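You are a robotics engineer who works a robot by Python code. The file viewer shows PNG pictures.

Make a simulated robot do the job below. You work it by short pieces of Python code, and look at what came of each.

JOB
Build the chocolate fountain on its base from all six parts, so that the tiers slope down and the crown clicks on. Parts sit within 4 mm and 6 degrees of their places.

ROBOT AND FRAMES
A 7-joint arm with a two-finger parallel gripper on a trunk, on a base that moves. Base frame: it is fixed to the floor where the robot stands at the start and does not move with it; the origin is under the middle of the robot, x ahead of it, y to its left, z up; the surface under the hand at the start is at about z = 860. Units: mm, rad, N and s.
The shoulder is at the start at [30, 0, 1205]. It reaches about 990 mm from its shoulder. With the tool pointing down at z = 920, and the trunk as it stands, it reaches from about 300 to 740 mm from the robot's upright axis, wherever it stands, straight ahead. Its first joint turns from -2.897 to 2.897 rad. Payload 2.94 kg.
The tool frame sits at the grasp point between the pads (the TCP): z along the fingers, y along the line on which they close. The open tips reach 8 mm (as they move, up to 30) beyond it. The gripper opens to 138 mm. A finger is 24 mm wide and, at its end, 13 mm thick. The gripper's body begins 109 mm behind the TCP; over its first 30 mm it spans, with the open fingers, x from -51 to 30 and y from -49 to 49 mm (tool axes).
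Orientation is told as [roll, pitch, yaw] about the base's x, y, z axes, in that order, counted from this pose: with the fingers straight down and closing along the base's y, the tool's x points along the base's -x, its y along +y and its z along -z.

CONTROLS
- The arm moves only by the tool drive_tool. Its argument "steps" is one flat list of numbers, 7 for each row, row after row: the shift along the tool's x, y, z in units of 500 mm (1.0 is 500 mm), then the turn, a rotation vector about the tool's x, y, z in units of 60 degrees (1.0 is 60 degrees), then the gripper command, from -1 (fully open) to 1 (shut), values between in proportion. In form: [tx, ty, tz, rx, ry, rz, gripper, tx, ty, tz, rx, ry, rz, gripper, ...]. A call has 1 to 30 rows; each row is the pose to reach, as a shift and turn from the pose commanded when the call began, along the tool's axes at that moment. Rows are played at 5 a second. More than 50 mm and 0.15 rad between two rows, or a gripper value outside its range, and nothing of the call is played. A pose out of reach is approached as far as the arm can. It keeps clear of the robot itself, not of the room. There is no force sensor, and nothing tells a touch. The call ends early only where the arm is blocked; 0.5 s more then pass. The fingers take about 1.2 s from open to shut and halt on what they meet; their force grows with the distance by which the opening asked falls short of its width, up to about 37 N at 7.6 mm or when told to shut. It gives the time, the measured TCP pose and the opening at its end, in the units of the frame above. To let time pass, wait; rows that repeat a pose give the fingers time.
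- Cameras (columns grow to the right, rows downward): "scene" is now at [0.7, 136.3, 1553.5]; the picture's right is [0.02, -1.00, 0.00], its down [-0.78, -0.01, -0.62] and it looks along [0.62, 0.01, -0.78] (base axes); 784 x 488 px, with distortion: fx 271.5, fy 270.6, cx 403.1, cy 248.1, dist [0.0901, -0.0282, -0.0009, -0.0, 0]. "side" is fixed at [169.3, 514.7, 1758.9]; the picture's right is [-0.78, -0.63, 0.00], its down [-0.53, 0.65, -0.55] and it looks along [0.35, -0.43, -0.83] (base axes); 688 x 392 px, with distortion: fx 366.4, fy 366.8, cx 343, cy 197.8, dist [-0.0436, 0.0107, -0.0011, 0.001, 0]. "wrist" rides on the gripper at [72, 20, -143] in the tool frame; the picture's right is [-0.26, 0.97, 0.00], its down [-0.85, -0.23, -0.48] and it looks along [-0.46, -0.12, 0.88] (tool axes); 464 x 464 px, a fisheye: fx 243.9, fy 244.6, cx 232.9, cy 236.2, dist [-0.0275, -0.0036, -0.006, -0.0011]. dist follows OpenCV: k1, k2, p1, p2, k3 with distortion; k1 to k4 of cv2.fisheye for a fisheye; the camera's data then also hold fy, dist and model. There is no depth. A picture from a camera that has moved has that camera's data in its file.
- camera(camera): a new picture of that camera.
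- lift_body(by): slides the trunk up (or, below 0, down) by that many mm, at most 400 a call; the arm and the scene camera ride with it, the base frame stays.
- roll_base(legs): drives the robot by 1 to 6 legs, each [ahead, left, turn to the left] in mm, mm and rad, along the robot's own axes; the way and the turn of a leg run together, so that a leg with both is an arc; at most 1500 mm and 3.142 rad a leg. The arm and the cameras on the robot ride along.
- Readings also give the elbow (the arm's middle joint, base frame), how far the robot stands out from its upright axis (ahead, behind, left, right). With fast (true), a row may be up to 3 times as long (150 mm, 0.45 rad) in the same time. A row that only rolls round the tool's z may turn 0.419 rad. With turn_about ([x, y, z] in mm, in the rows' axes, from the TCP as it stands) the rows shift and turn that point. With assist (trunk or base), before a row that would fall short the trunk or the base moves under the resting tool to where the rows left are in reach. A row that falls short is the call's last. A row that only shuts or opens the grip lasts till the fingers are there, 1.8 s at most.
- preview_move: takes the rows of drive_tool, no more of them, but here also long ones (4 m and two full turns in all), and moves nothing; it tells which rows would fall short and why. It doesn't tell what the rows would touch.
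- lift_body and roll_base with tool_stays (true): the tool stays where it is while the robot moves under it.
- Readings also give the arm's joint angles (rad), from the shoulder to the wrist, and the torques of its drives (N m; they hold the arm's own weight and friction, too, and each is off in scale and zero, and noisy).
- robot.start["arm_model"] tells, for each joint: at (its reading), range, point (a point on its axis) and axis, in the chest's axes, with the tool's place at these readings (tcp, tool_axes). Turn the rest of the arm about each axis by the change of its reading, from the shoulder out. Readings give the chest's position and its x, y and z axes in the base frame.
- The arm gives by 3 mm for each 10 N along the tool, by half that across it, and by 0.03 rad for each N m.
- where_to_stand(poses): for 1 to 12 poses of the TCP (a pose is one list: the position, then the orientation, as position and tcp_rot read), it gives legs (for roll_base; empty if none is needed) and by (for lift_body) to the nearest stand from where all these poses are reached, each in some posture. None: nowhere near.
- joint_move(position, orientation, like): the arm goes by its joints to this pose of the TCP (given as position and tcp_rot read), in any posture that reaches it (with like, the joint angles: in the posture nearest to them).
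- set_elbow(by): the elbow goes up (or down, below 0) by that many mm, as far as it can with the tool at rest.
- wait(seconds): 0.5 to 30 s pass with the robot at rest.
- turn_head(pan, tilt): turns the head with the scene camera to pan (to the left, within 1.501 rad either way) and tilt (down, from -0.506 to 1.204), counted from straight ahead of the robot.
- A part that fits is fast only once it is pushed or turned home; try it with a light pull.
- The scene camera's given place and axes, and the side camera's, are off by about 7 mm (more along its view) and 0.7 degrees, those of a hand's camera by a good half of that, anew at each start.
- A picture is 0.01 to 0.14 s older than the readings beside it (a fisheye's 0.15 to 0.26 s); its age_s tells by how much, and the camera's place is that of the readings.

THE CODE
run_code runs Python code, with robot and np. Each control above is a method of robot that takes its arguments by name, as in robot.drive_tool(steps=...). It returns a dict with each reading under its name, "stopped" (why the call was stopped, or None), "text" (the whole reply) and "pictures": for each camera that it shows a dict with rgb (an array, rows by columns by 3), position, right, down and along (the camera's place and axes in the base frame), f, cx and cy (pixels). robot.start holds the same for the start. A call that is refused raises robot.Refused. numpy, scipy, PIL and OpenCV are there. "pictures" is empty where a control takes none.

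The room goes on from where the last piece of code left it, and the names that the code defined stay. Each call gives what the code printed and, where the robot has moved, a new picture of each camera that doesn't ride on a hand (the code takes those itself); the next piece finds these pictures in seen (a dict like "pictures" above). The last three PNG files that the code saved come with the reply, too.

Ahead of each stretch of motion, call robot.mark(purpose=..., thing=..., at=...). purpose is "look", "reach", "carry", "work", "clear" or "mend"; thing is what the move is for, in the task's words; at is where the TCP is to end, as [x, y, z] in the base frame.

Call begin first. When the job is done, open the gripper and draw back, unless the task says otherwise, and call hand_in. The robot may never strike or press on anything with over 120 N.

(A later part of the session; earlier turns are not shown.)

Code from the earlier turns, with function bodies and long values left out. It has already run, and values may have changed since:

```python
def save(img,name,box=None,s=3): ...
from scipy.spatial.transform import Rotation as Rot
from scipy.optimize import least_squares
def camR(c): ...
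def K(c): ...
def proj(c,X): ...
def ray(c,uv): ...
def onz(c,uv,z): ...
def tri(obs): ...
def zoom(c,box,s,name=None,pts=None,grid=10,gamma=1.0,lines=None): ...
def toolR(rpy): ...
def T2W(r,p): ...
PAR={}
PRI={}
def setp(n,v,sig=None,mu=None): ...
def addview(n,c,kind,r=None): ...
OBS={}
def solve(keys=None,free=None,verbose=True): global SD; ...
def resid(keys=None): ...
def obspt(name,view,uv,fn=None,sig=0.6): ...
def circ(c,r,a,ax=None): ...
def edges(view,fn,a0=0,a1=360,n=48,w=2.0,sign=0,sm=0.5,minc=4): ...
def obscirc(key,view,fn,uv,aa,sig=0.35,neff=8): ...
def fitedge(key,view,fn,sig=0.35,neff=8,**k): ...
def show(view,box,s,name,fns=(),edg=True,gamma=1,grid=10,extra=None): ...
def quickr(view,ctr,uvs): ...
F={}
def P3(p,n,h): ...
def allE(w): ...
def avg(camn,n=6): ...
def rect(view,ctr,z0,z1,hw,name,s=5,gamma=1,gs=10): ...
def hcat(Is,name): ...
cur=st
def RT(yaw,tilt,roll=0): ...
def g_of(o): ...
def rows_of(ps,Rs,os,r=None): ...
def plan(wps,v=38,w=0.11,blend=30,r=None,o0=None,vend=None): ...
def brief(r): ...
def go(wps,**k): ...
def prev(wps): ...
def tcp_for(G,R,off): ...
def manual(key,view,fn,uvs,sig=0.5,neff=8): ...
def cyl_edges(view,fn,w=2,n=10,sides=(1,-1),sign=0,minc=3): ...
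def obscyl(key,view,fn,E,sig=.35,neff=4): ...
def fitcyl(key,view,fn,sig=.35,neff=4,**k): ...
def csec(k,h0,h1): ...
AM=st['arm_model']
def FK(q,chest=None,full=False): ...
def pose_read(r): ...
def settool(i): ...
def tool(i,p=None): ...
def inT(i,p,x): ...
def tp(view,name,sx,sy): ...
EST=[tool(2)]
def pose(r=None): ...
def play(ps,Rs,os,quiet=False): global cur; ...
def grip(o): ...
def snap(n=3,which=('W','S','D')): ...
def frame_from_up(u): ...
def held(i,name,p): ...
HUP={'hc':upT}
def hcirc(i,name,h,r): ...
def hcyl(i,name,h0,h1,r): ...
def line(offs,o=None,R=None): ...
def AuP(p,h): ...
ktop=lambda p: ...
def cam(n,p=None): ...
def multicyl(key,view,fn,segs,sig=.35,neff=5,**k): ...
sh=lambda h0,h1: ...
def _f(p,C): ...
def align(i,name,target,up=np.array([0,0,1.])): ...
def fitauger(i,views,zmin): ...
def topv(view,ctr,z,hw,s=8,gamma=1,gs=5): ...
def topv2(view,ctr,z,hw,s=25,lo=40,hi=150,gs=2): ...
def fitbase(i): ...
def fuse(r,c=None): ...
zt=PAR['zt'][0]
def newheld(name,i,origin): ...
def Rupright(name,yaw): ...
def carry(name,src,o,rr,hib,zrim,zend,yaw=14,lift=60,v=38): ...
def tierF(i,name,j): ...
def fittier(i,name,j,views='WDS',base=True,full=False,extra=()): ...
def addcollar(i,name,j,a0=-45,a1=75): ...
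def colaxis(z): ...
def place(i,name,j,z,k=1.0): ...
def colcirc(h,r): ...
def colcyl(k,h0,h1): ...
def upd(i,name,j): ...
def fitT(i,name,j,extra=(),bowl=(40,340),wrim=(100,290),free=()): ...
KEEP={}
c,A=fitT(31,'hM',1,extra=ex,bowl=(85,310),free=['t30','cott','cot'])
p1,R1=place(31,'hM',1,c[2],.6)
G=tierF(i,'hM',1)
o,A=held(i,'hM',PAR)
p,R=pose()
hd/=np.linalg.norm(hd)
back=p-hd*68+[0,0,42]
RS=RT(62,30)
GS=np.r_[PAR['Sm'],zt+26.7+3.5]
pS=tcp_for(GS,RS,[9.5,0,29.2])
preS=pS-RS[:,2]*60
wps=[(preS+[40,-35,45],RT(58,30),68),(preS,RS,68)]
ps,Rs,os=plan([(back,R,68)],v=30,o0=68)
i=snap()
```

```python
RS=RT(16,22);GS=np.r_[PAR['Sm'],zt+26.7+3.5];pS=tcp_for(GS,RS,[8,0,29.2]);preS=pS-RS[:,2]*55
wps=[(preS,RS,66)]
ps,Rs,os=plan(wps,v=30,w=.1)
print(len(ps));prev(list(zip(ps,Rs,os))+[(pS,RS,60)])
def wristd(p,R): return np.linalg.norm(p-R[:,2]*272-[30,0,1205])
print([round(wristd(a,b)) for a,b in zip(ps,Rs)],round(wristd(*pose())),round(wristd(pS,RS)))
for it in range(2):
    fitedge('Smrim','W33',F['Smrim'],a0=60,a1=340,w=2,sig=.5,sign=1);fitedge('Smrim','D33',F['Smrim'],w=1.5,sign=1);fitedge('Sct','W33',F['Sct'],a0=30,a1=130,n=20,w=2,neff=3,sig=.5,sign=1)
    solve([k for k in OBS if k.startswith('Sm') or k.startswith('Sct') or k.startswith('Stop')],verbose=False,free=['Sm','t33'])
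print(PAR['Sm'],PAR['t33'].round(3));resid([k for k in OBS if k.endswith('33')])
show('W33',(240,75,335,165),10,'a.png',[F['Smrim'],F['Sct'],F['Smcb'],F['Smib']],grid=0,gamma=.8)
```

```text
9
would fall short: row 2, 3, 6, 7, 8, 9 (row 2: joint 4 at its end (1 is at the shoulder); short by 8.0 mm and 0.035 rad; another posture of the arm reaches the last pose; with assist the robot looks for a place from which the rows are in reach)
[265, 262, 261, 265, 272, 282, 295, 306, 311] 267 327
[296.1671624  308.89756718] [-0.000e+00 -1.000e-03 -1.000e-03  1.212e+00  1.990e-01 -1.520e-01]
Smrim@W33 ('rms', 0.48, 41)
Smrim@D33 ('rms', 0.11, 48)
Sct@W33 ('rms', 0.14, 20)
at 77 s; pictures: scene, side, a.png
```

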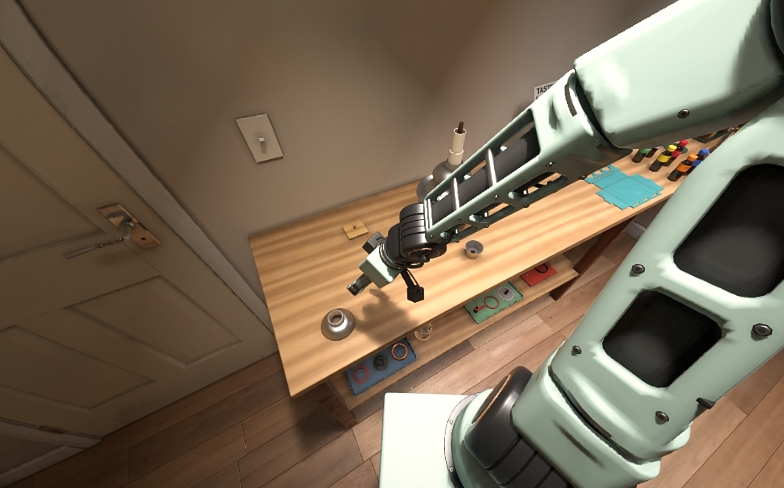

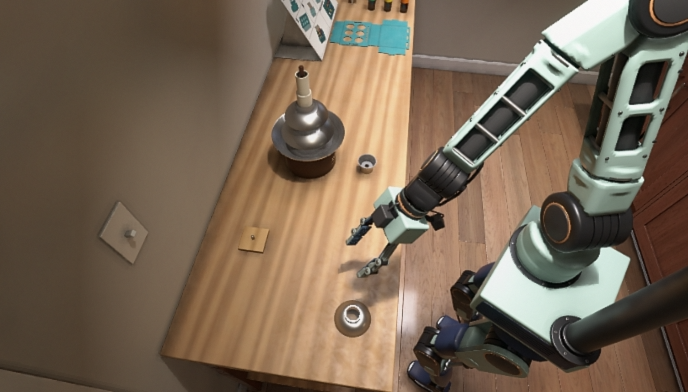

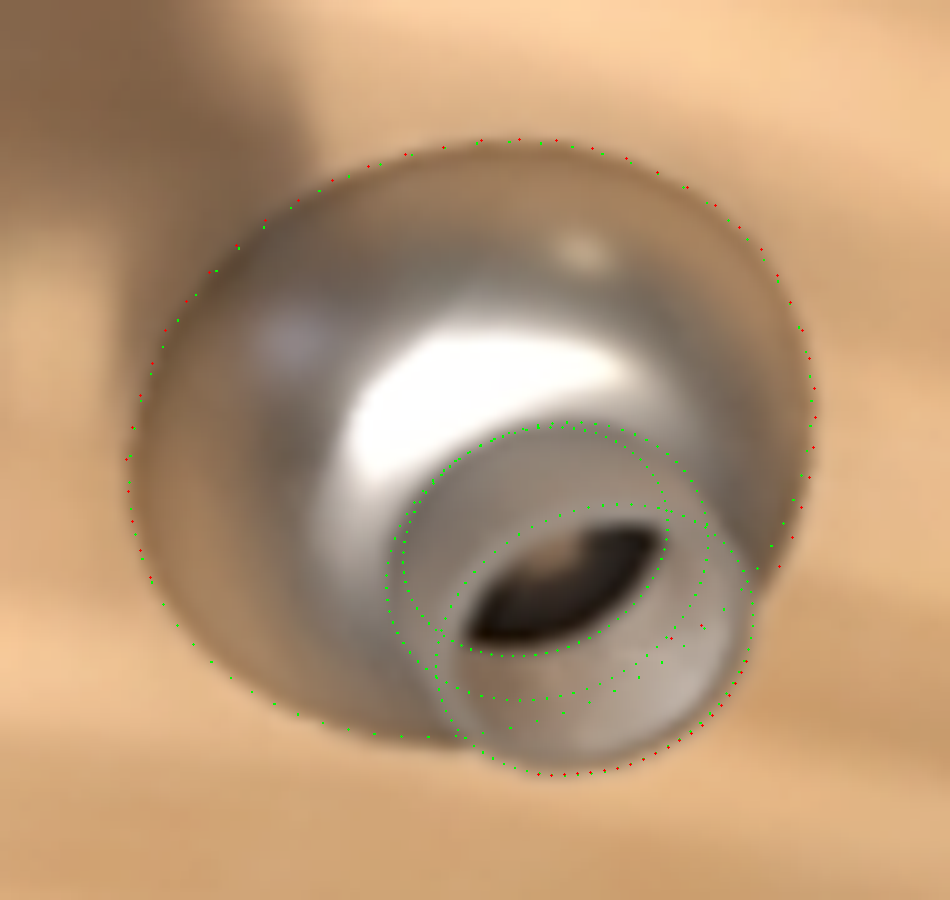

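```python
RNG=np.array(AM['range'])
def IK(p,R,q0,wq=.02):
    q0=np.array(q0,float)
    def f(q):
        a,B=FK(q);return np.r_[(a-p)/10,Rot.from_matrix(B@R.T).as_rotvec()*30,(q-q0)*wq]
    s=least_squares(f,np.clip(q0,RNG[:,0]+1e-3,RNG[:,1]-1e-3),bounds=(RNG[:,0],RNG[:,1]));return s.x,np.abs(s.fun[:6]).max()
qn=np.array(cur['joint angles'])
for yaw,tilt in((16,22),(30,20),(46,18),(60,20),(80,20)):
    Rq=RT(yaw,tilt);pq=tcp_for(GS,Rq,[8,0,29.2]);pre_=pq-Rq[:,2]*50
    print('yaw',yaw,'tilt',tilt,'d',round(wristd(pre_,Rq)))
    for like in(qn,[-.7,.3,.2,2.3,.8,.3,-.3]):
        q,e=IK(pre_,Rq,like);print('   ',q.round(2),round(e,2))
    p,R=pose();mid=(p*.6+pre_*.4+[12,12,0]);Rm=RT(54*.7+yaw*.3,tilt+1)
    ps,Rs,os=plan([(mid,Rm,66),(pre_,Rq,66)],v=30,w=.1);prev(list(zip(ps,Rs,os))+[(pq,Rq,60)])
```

```text
yaw 16 tilt 22 d 312
    [-0.14  0.62  1.06  2.43  1.58 -0.78 -0.99] 0.0
    [-1.86  0.5  -0.85  2.43  0.69  0.13  0.16] 0.0
every row is in reach
yaw 30 tilt 20 d 304
    [-0.01  0.61  1.09  2.45  1.56 -0.66 -1.28] 0.0
    [-1.52  0.37 -0.58  2.45  0.63  0.07 -0.14] 0.0
every row is in reach
yaw 46 tilt 18 d 308
    [ 0.09  0.59  1.08  2.44  1.64 -0.52 -1.71] 0.0
    [-1.07  0.32 -0.21  2.44  0.48  0.09 -0.39] 0.0
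every row is in reach
yaw 60 tilt 20 d 299
    [ 0.2   0.61  1.11  2.47  1.56 -0.43 -1.96] 0.0
    [-0.55  0.32  0.25  2.47  0.43  0.03 -0.69] 0.0
every row is in reach
yaw 80 tilt 20 d 317
    [ 0.33  0.69  1.15  2.41  1.84 -0.4  -2.68] 0.0
    [-0.2   0.38  0.52  2.41  0.34  0.14 -1.07] 0.0
every row is in reach
at 77 s; pictures: scene, side
```

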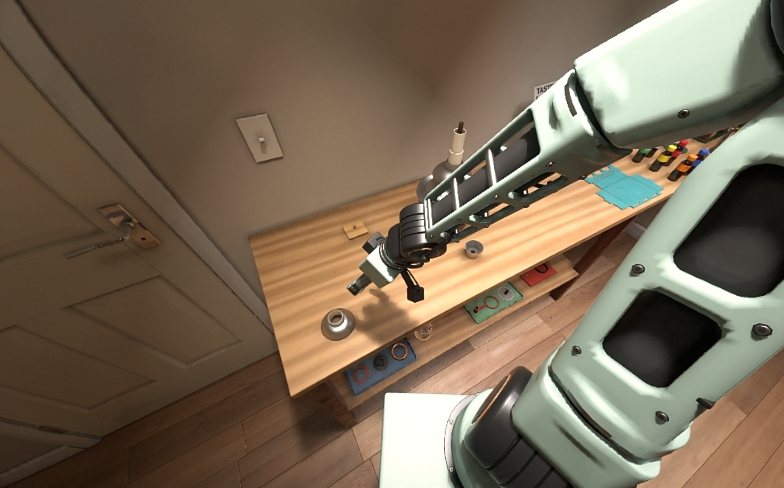

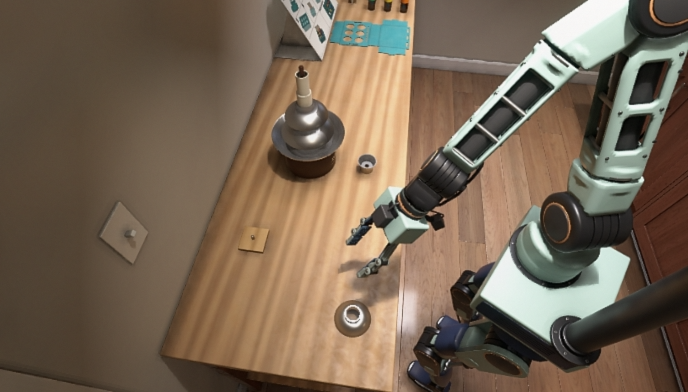

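```python
def ok(wps):
    r=robot.preview_move(steps=rows_of([np.array(w[0],float) for w in wps],[w[1] for w in wps],[w[2] for w in wps]))
    if r['text']!='every row is in reach': print(r['text']);return False
    return True
EST[0]=tool(33);p,R=pose()
GS=np.r_[PAR['Sm'],zt+26.7+3.5]
RS=RT(32,22);pS=tcp_for(GS,RS,[8,0,29.2]);preS=pS-RS[:,2]*50
mid=(p*.6+preS*.4+[12,12,0]);wps=[(mid,RT(48,22.5),66),(preS,RS,64)]
ps,Rs,os=plan(wps,v=30,w=.1)
Rb=RT(4,22)
rest=[(pS,RS,60),(pS+[30,0,120],RS,0),(tcp_for([600,75,1258],RT(10,22),[8,0,29]),RT(10,22),0),(tcp_for([699,0,1258],Rb,[8,0,29]),Rb,0),(tcp_for([699,0,1135],Rb,[8,0,29]),Rb,0)]
assert ok(list(zip(ps,Rs,os))+rest)
robot.mark(purpose='reach',thing='small tier',at=[float(x) for x in pS])
play(ps,Rs,os)
i=snap()
show('W34',(130,70,330,270),5,'a.png',[F['Smrim'],F['Sct'],F['Smcb']],grid=0,gamma=.8)
```

```text
t 78.8 pos [277.2, 298.5, 966.0] rot [-0.002, -0.378, 0.558] open 64.5 stopped None 
 q [-0.23, 0.44, 0.819, 2.487, 1.497, -0.457, -1.194] 
 tau [-1.09, -11.21, 2.16, -3.8, -0.32, -0.28, 0.16] chest [-1.2, -0.6, 1205.4] elbow [192.6, 66.1, 1520.7]
 est [276.7 297.3 966. ] [ -0.12 -21.65  32.03] aim [277.3 297.1 966.4]
snap 34 [276.8 297.2 965.8] [0.4 1.  0.4]
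at 79 s; pictures: scene, side, a.png
```

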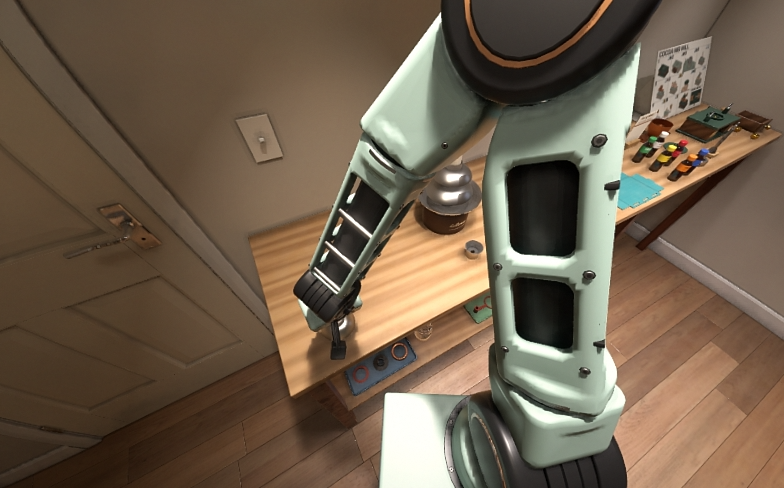

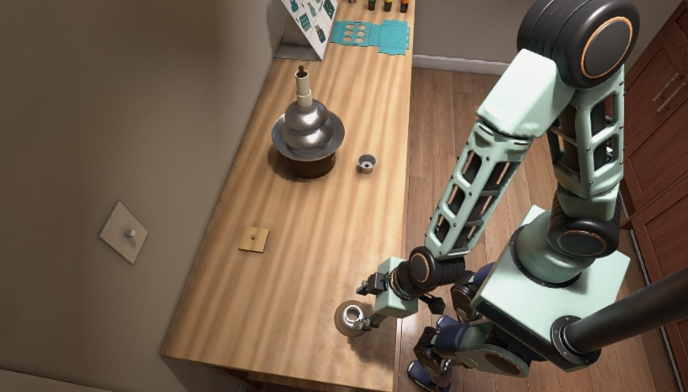

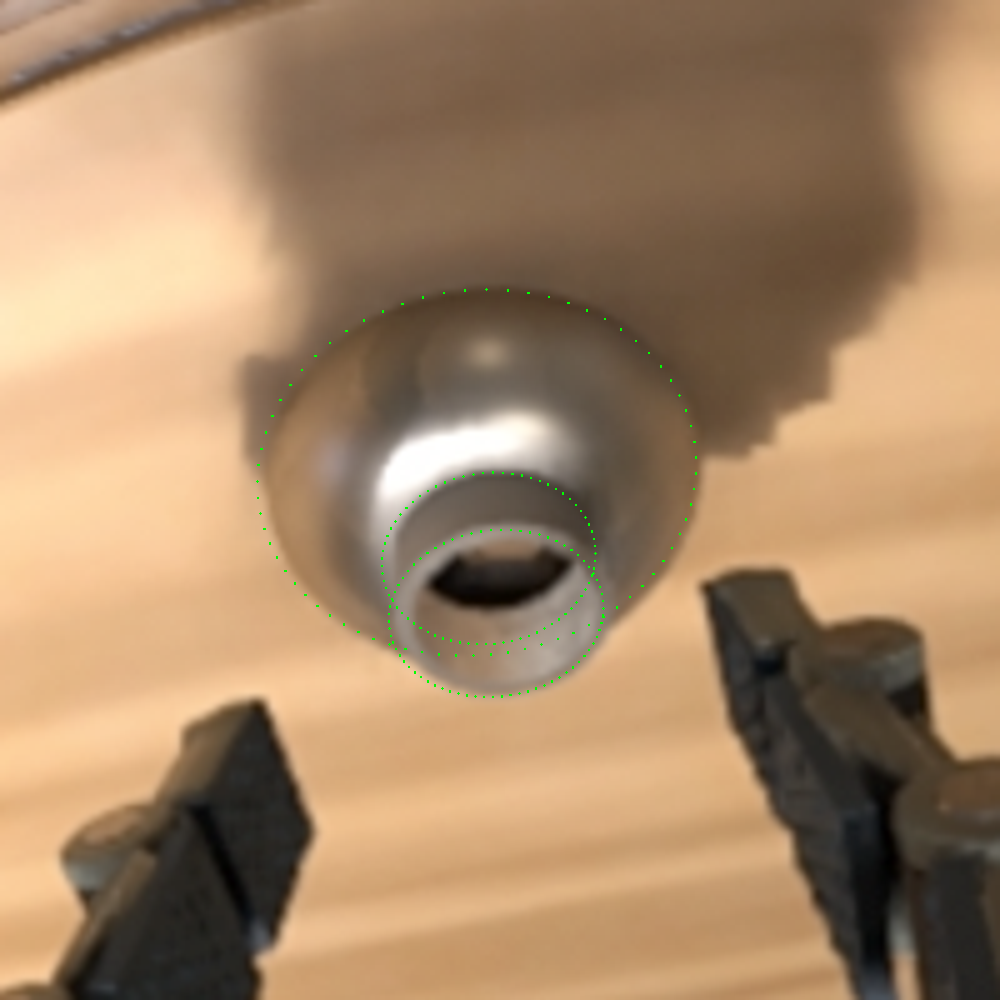

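```python
OBS.pop('Smrim@W33');fitedge('Smrim','W33',F['Smrim'],a0=140,a1=280,w=2,sig=.5,sign=1,neff=4)
def fitS(i,free):
    v='W%d'%i
    for it in range(2):
        fitedge('Smrim',v,F['Smrim'],a0=90,a1=335,w=2,sig=.5,sign=1);fitedge('Sct',v,F['Sct'],a0=-20,a1=80,n=20,w=2,neff=3,sig=.5,sign=1)
        fitedge('Sctn',v,F['Sct'],a0=170,a1=260,n=20,w=1.5,neff=3,sig=.5,sign=-1)
        fitedge('Smib',v,F['Smib'],a0=0,a1=70,n=16,w=3,neff=2,sig=.5,sign=1);fitedge('Smci',v,F['Smci'],a0=180,a1=250,n=16,w=2,neff=2,sig=.5,sign=1)
        fitedge('Smcb',v,F['Smcb'],a0=170,a1=240,n=16,w=2,neff=2,sig=.6,sign=1)
        solve([k for k in OBS if k[:2] in('Sm','Sc','St')],verbose=False,free=free)
    resid([k for k in OBS if k.endswith(v)])
keep={k:PAR[k].copy() for k in('hts','hcb','hib','cot','coli','colr')}
fitS(34,['Sm','t33','t34']+list(keep))
for k in keep: PAR[k][:2]=keep[k][:2];print(k,PAR[k].round(1))
print(PAR['Sm'],PAR['t34'].round(3))
EST[0]=tool(34);GS=np.r_[PAR['Sm'],zt+PAR['hcb'][2]+3.5];pS=tcp_for(GS,RS,[8,0,29.2])
go([(pS,RS,58)],v=18)
i=snap()
show('W35',(130,80,330,280),5,'a.png',[F['Smrim'],F['Sct'],F['Smcb']],grid=0,gamma=.8)
```

```text
Smrim@W34 ('rms', 0.34, 33)
Sct@W34 ('rms', 0.18, 20)
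Sctn@W34 ('rms', 0.14, 20)
Smib@W34 ('rms', 0.09, 16)
Smci@W34 ('rms', 0.15, 9)
Smcb@W34 ('rms', 0.07, 16)
hts [48.  46.5 43.1]
hcb [31.  30.  25.7]
hib [29.  25.5 22.2]
cot [26.  22.8 19.4]
coli [24.  19.8 15.7]
colr [27.  23.4 19.8]
[296.10017312 309.00423237] [-0.    -0.    -0.     0.738 -0.872 -0.041]
t 80.1 pos [294.9, 308.2, 919.4] rot [0.002, -0.389, 0.56] open 58.8 stopped None 
 q [-0.276, 0.642, 0.744, 2.433, 1.211, -0.557, -0.993] 
 tau [-1.01, -13.48, 2.88, -2.68, -0.35, -0.4, 0.16] chest [-1.2, -0.7, 1205.4] elbow [248.9, 88.1, 1478.3]
 est [294.1 307.5 919.8] [  0.07 -22.27  32.03] aim [293.1 307.1 919.1]
snap 35 [293.9 307.6 919.5] [0.7 0.6 0.5]
at 80 s; pictures: scene, side, a.png
```

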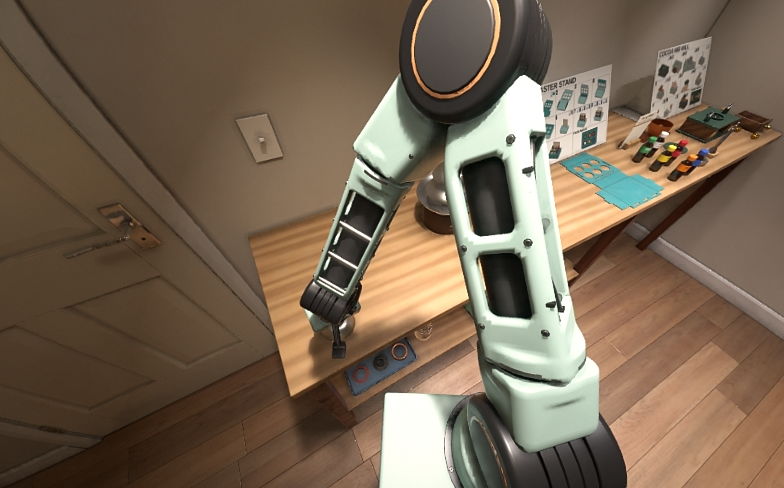

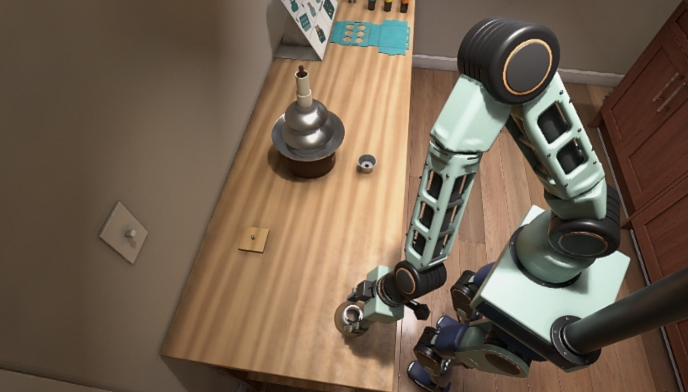

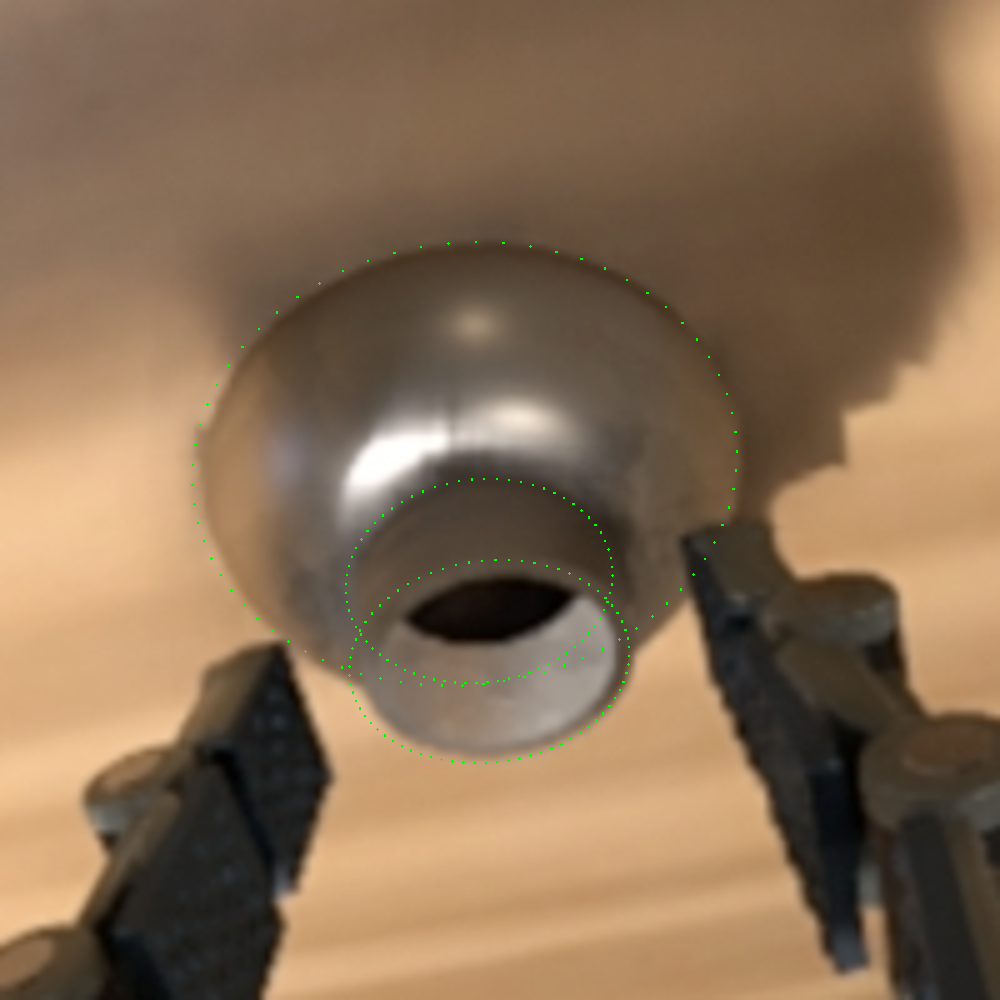

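```python
fitS(35,['Sm','t34','t35']+list(keep))
for k in keep: PAR[k][:2]=keep[k][:2];print(k,PAR[k].round(1))
GS=np.r_[PAR['Sm'],zt+PAR['hcb'][2]+3.5]
p,R=tool(35);EST[0]=(p,R);d=GS-inT(35,PAR,[8,0,29.2]);print(d.round(1),PAR['t35'].round(3))
d=np.clip(d,-2,2)*.7
play([p+d]*3,[R]*3,[50,43,0])
i=snap()
fitS(36,['t36'])
oS=newheld('hS',36,np.r_[PAR['Sm'],zt]);print(oS,HUP['hS'],PAR['t36'].round(3))
show('W36',(130,80,330,280),5,'a.png',[F['Smrim'],F['Sct'],F['Smcb']],grid=0,gamma=.8)
```

```text
no edge Sctn W35
no edge Smcb W35
Smrim@W35 ('rms', 0.45, 36)
Sct@W35 ('rms', 0.14, 20)
Smib@W35 ('rms', 0.06, 16)
Smci@W35 ('rms', 0.12, 16)
Sctn@W35 [-0.0, -0.2, 0.1]
Smcb@W35 [-0.3, -0.7, -0.1]
hts [48.  46.5 42.6]
hcb [31.  30.  24.4]
hib [29.  25.5 21.7]
cot [26.  22.8 19.4]
coli [24.  19.8 15.8]
colr [27.  23.4 19.6]
[-0.9  0.5 -2.4] [-0.     0.    -0.     0.107 -0.924  0.576]
t 81.5 pos [292.7, 307.8, 917.5] rot [0.002, -0.389, 0.56] open 38.4 stopped None 
 q [-0.278, 0.648, 0.745, 2.436, 1.197, -0.564, -0.979] 
 tau [-0.78, -13.8, 3.18, -2.44, -0.35, -0.34, 0.15] chest [-1.2, -0.7, 1205.4] elbow [250.4, 87.3, 1475.6]
 est [292.3 307.4 918.1] [  0.09 -22.33  32.06] aim [293.3 307.  918.6]
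snap 36 [292.2 307.4 918.1] [0.3 0.3 0.5]
no edge Smcb W36
no edge Smcb W36
Smrim@W36 ('rms', 0.3, 38)
Sct@W36 ('rms', 0.1, 20)
Sctn@W36 ('rms', 0.24, 11)
Smib@W36 ('rms', 0.09, 16)
Smci@W36 ('rms', 0.15, 16)
[18.39375601  0.06885021 55.03733146] [-0.38007453  0.00115159 -0.92495515] [-0.    -0.    -0.     0.74  -0.591 -0.407]
at 82 s; pictures: scene, side, a.png
```

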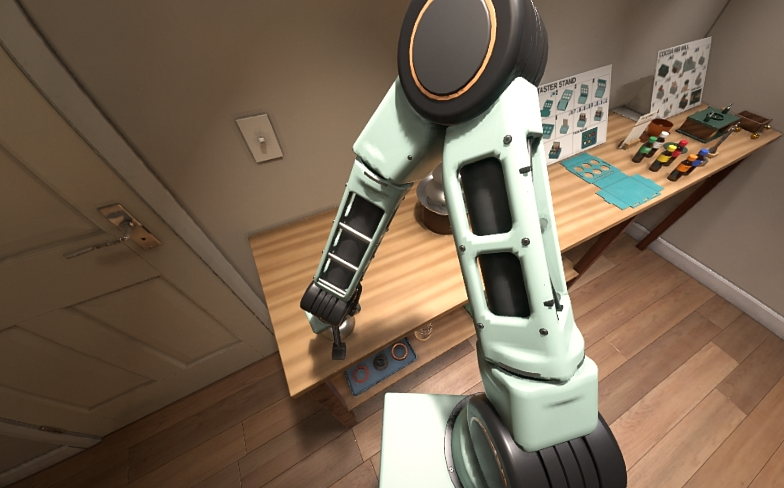

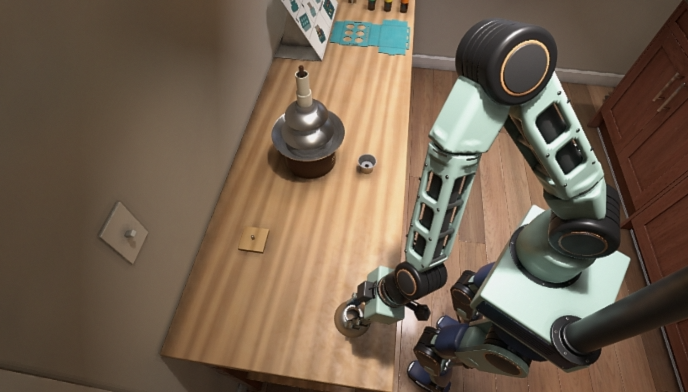

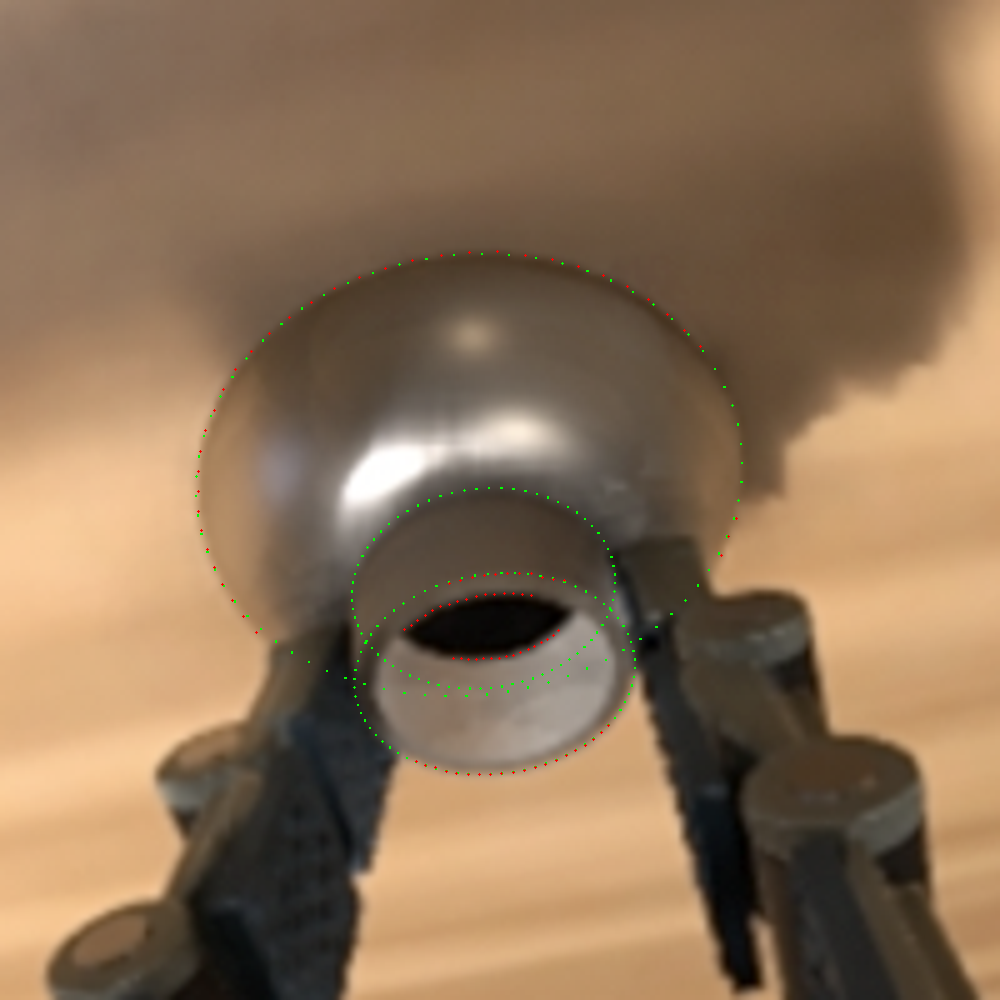

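```python
EST[0]=tool(36)
HUP['hS']=np.array([-0.38007,0,-0.92496]);HUP['hS']/=np.linalg.norm(HUP['hS']);PRI['hS']=(np.r_[oS,0,0],np.array([1,.7,1,.007,.005]))
wps=carry('hS',PAR['Sm'],oS,45,21.7,1226,1195,yaw=6,lift=50)
ps,Rs,os=plan(wps,v=38,blend=28);print(len(ps))
for q,Rq in zip(ps,Rs):
    oo=q+Rq@oS;print(round(np.linalg.norm(oo[:2]-PAR['B'])),round(oo[2]),end=' | ')
assert ok(list(zip(ps,Rs,os))+[(ps[-1]-[0,0,68],Rs[-1],0)])
robot.mark(purpose='carry',thing='small tier',at=[float(x) for x in tcp_for([*PAR['B'],1129-21.7],Rupright('hS',6),oS)])
play(ps,Rs,os)
i=snap()
G=tierF(i,'hS',2)
show('W37',(110,20,340,270),4,'a.png',[G['rim'],upd(i,'hS',2),G['cb'],F['bowl'],F['Ct']],gamma=.8,grid=0)
show('D37',(260,25,350,115),10,'b.png',[G['rim'],G['co']],gamma=.8)
```

```text
21
507 875 | 504 903 | 482 930 | 452 952 | 423 975 | 393 998 | 363 1021 | 334 1044 | 304 1067 | 275 1090 | 245 1113 | 216 1136 | 186 1159 | 156 1182 | 127 1205 | 95 1223 | 59 1226 | 22 1226 | 1 1209 | 0 1185 | 0 1173 | t 86.2 pos [693.8, 0.0, 1231.8] rot [0.001, -0.389, 0.102] open 38.4 stopped None 
 q [0.653, 0.841, 1.295, 1.185, 2.204, -1.269, -2.777] 
 tau [-1.1, -20.18, 6.7, -5.89, -0.19, 0.78, 0.09] chest [-0.3, 0.6, 1204.4] elbow [267.1, -140.2, 1434.5]
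 est [6.9390e+02 1.0000e-01 1.2317e+03] [  0.03 -22.28   5.88] aim [ 6.9520e+02 -4.0000e-01  1.2312e+03]
snap 37 [6.9380e+02 1.0000e-01 1.2315e+03] [0.1 0.1 0.3]
at 86 s; pictures: scene, side, a.png, b.png
```

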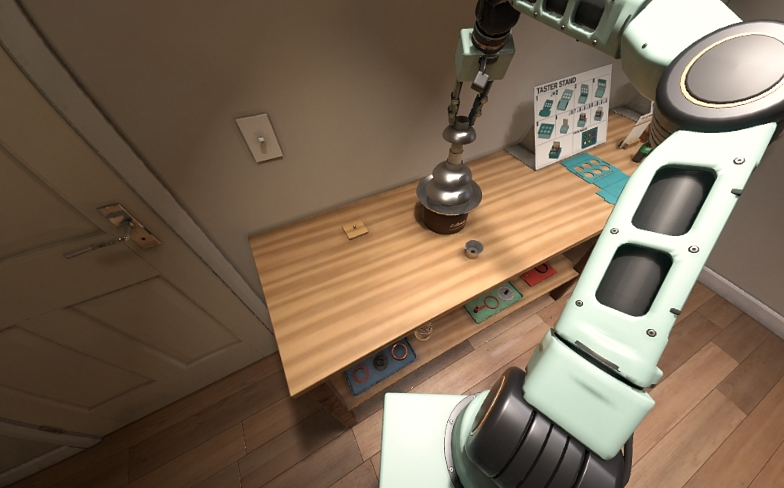

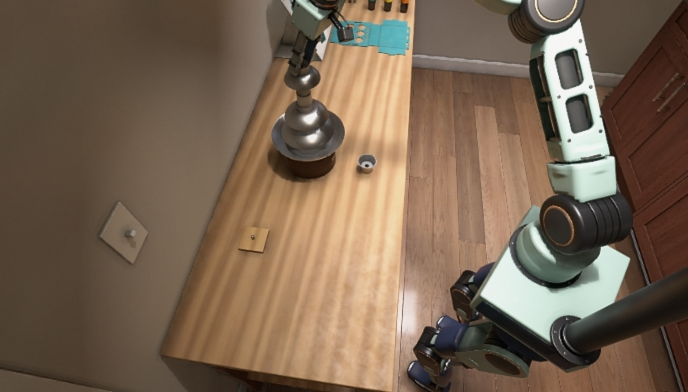

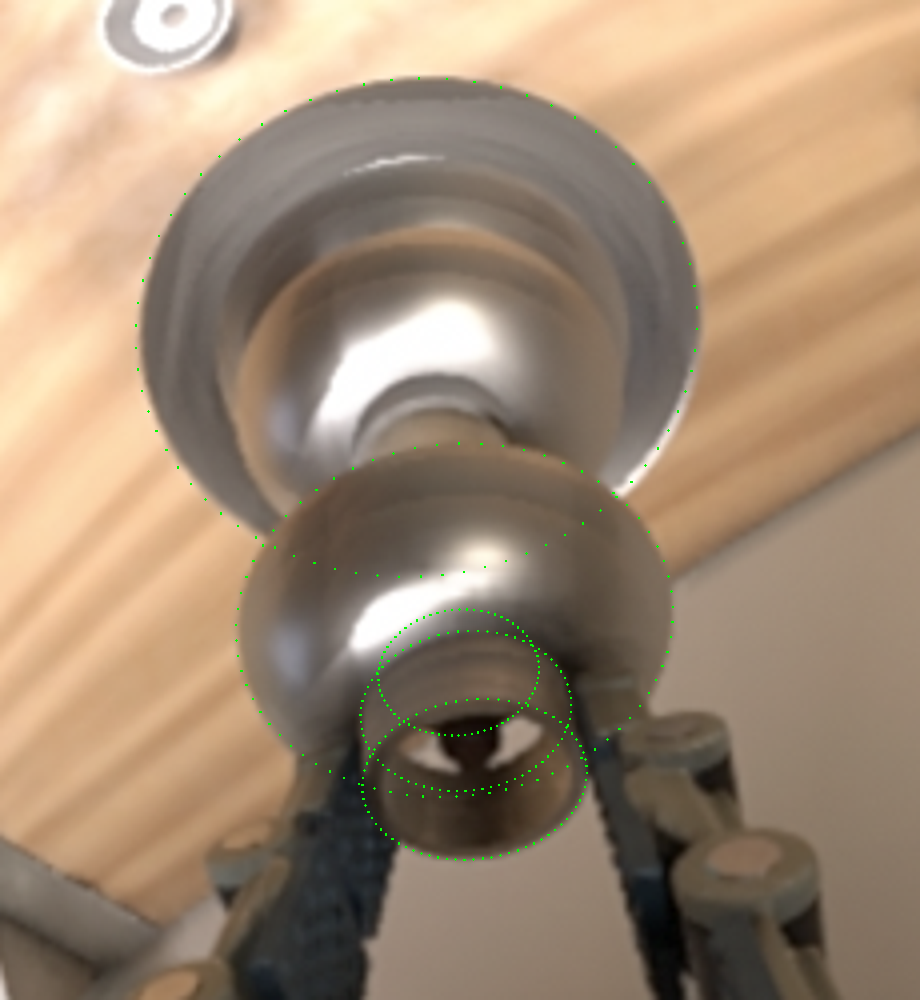

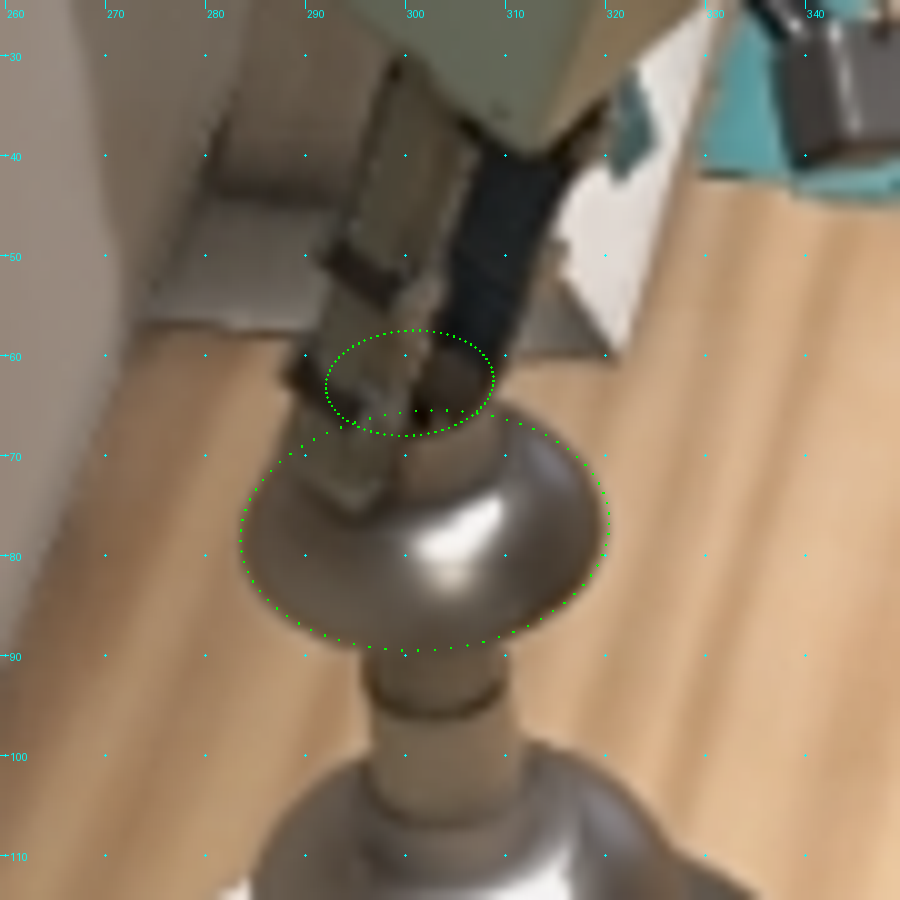

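```python
G=tierF(37,'hS',2)
ex=[lambda:fitedge('hco','W37',upd(37,'hS',2),a0=-60,a1=80,n=30,w=2,neff=4,sig=.5,sign=1),
    lambda:fitedge('hci','W37',G['ci'],a0=150,a1=170,n=6,w=2,neff=1,sig=.6,sign=-1)]
c,A=fitT(37,'hS',2,extra=ex,bowl=(60,320),wrim=(80,300))
zoom(cam('W37'),(195,180,262,240),14,'a.png',gamma=.7)
print(proj(cam('W37'),[PAR['Ct']+[0,0,h] for h in(15,20)]))
print(proj(cam('W31'),[PAR['Ct']+[0,0,h] for h in(15,20)]))
```

```text
hrim@W37 ('rms', 0.5, 44)
hrim@D37 ('rms', 0.29, 45)
hrim@S37 ('rms', 0.27, 43)
bowl@W37 ('rms', 0.61, 47)
hco@W37 ('rms', 0.12, 29)
hci@W37 [0.6, 1.4, 1.7]
collar bottom [6.9820e+02 2.0000e-01 1.1938e+03] off [-0.9  0.2  0. ] axis [-0.0011  0.0041  1.    ] hS [ 1.8068e+01  2.0000e-01  5.5994e+01 -1.0000e-03  2.0000e-03] t [-0.002 -0.001 -0.    -0.108 -0.556 -0.61 ]
[[226.70872224 201.35636006]
 [227.27974389 205.90721427]]
[[236.94245692 263.14832596]
 [238.16986361 270.54435102]]
at 86 s; pictures: a.png
```

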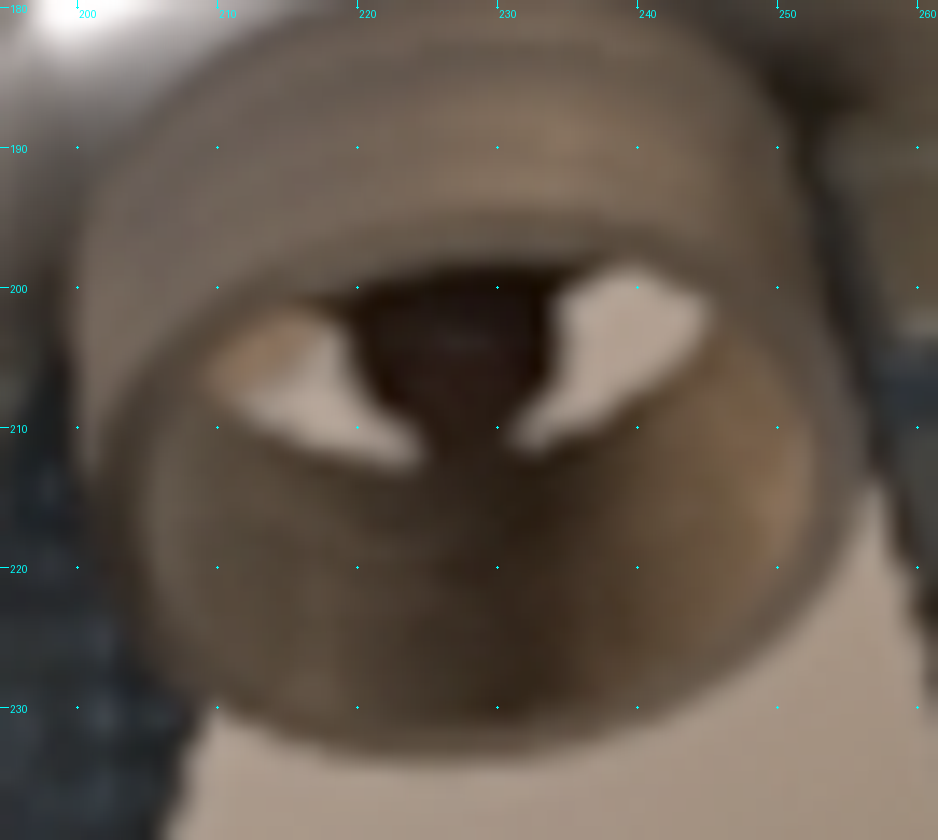

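```python
EST[0]=tool(37);p,R=pose()
p1,R1=place(37,'hS',2,c[2],.5);p1=p1+[-0.3,0,0];print((p1-p).round(1))
play([p1-[0,0,z] for z in(2,5,8,11,14)],[R1]*5,[0]*5)
```

```text
[ 0.6 -0.3  0. ]
t 87.5 pos [696.8, 0.2, 1218.0] rot [0.003, -0.389, 0.102] open 38.4 stopped None 
 q [0.658, 0.852, 1.288, 1.211, 2.194, -1.241, -2.765] 
 tau [-0.84, -20.07, 6.46, -5.7, -0.28, 0.94, 0.15] chest [-0.2, 0.7, 1204.4] elbow [269.4, -144.1, 1433.0]
 est [6.9630e+02 7.0000e-01 1.2183e+03] [  0.13 -22.31   5.9 ] aim [ 6.9430e+02 -7.0000e-01  1.2168e+03]
at 87 s; pictures: scene, side
```

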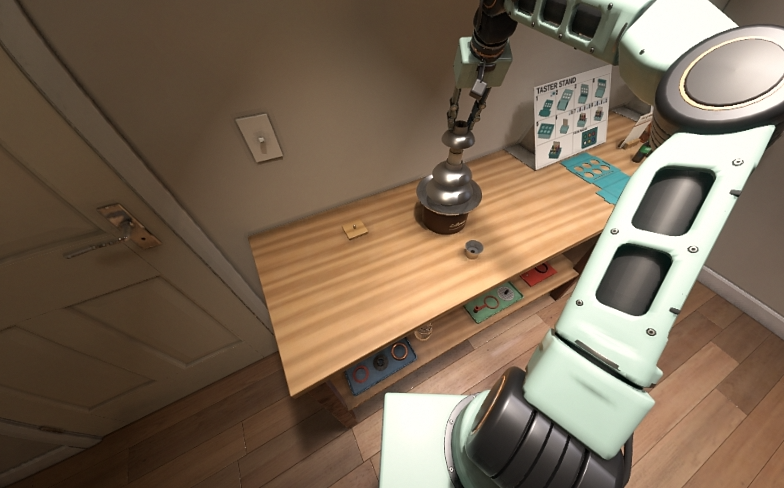

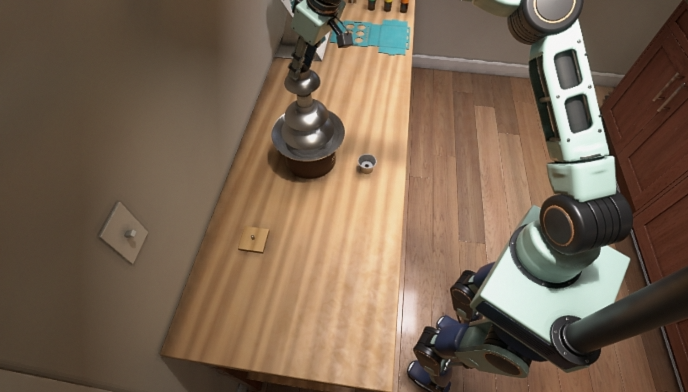

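```python
i=snap()
OBS.pop('hci@W37');KEEP['hS'].remove('hci@W37')
G=tierF(38,'hS',2)
ex=[lambda:fitedge('hco','W38',upd(38,'hS',2),a0=-60,a1=80,n=30,w=2,neff=4,sig=.5,sign=1)]
c,A=fitT(38,'hS',2,extra=ex,bowl=(60,320),wrim=(80,300))
show('W38',(195,175,262,250),12,'a.png',[F['Ctt']],gamma=.7,extra=[PAR['Ct']+[0,0,h] for h in(15,20,24)])
```

```text
snap 38 [6.9580e+02 4.0000e-01 1.2183e+03] [0.7 0.5 0.2]
hrim@W38 ('rms', 0.55, 44)
hrim@D38 ('rms', 0.21, 45)
hrim@S38 ('rms', 0.25, 43)
bowl@W38 ('rms', 0.5, 45)
hco@W38 ('rms', 0.16, 29)
collar bottom [6.9950e+02 1.0000e+00 1.1811e+03] off [0.5 1.  0. ] axis [-0.0083  0.0049  1.    ] hS [ 1.8025e+01  1.7700e-01  5.6006e+01 -1.0000e-02  6.0000e-03] t [-0.    -0.     0.    -0.635 -0.165 -0.18 ]
at 87 s; pictures: a.png
```

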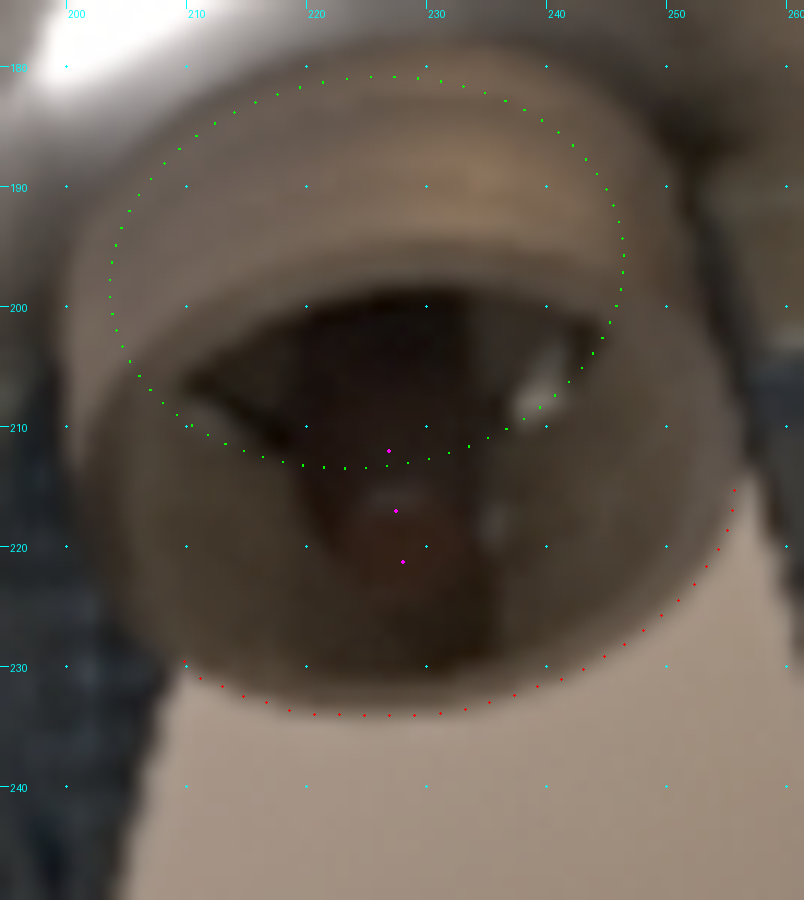

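```python
t0=cur['joint torques'][1];z0=pose()[0][2]
line([[-0.4,-0.5,-z] for z in(3,7,10)])
assert cur['joint torques'][1]-t0<1.8 and z0-pose()[0][2]>8.3
line([[0,0,-z] for z in(5,14,24,33,40,44)])
i=snap()
G=tierF(i,'hS',2)
o,A=held(i,'hS',PAR);print((o+A[:,2]*21.7).round(1),A[:,2].round(3),'step',F['Cs2'](PAR)[0].round(1))
show('W39',(90,20,350,330),4,'a.png',[G['rim'],upd(i,'hS',2),F['bowl'],F['Ct']],gamma=.8,grid=0)
```

```text
t 88.4 pos [694.9, -0.9, 1209.1] rot [0.001, -0.389, 0.102] open 38.4 stopped None 
 q [0.667, 0.859, 1.285, 1.239, 2.185, -1.218, -2.751] 
 tau [-0.55, -20.21, 6.68, -5.73, -0.29, 0.9, 0.16] chest [-0.2, 0.7, 1204.4] elbow [269.3, -148.1, 1431.9]
 est [6.9500e+02 2.0000e-01 1.2085e+03] [  0.1  -22.31   5.88] aim [ 6.9540e+02 -1.0000e-01  1.2083e+03]
t 89.9 pos [695.2, -0.6, 1167.1] rot [0.0, -0.395, 0.103] open 38.4 stopped None 
 q [0.684, 0.878, 1.243, 1.33, 2.159, -1.121, -2.71] 
 tau [-0.82, -16.08, 4.4, -2.91, 0.07, -0.17, 0.15] chest [-0.5, 0.0, 1205.0] elbow [274.3, -154.4, 1426.4]
 est [ 6.9500e+02 -3.0000e-01  1.1677e+03] [-2.000e-02 -2.261e+01  5.940e+00] aim [6.9500e+02 2.0000e-01 1.1645e+03]
snap 39 [ 6.9440e+02 -2.0000e-01  1.1676e+03] [0.9 0.3 0.5]
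[6.9900e+02 6.0000e-01 1.1306e+03] [-0.014  0.005  1.   ] step [6.9890e+02 1.0000e-01 1.1289e+03]
at 90 s; pictures: scene, side, a.png
```

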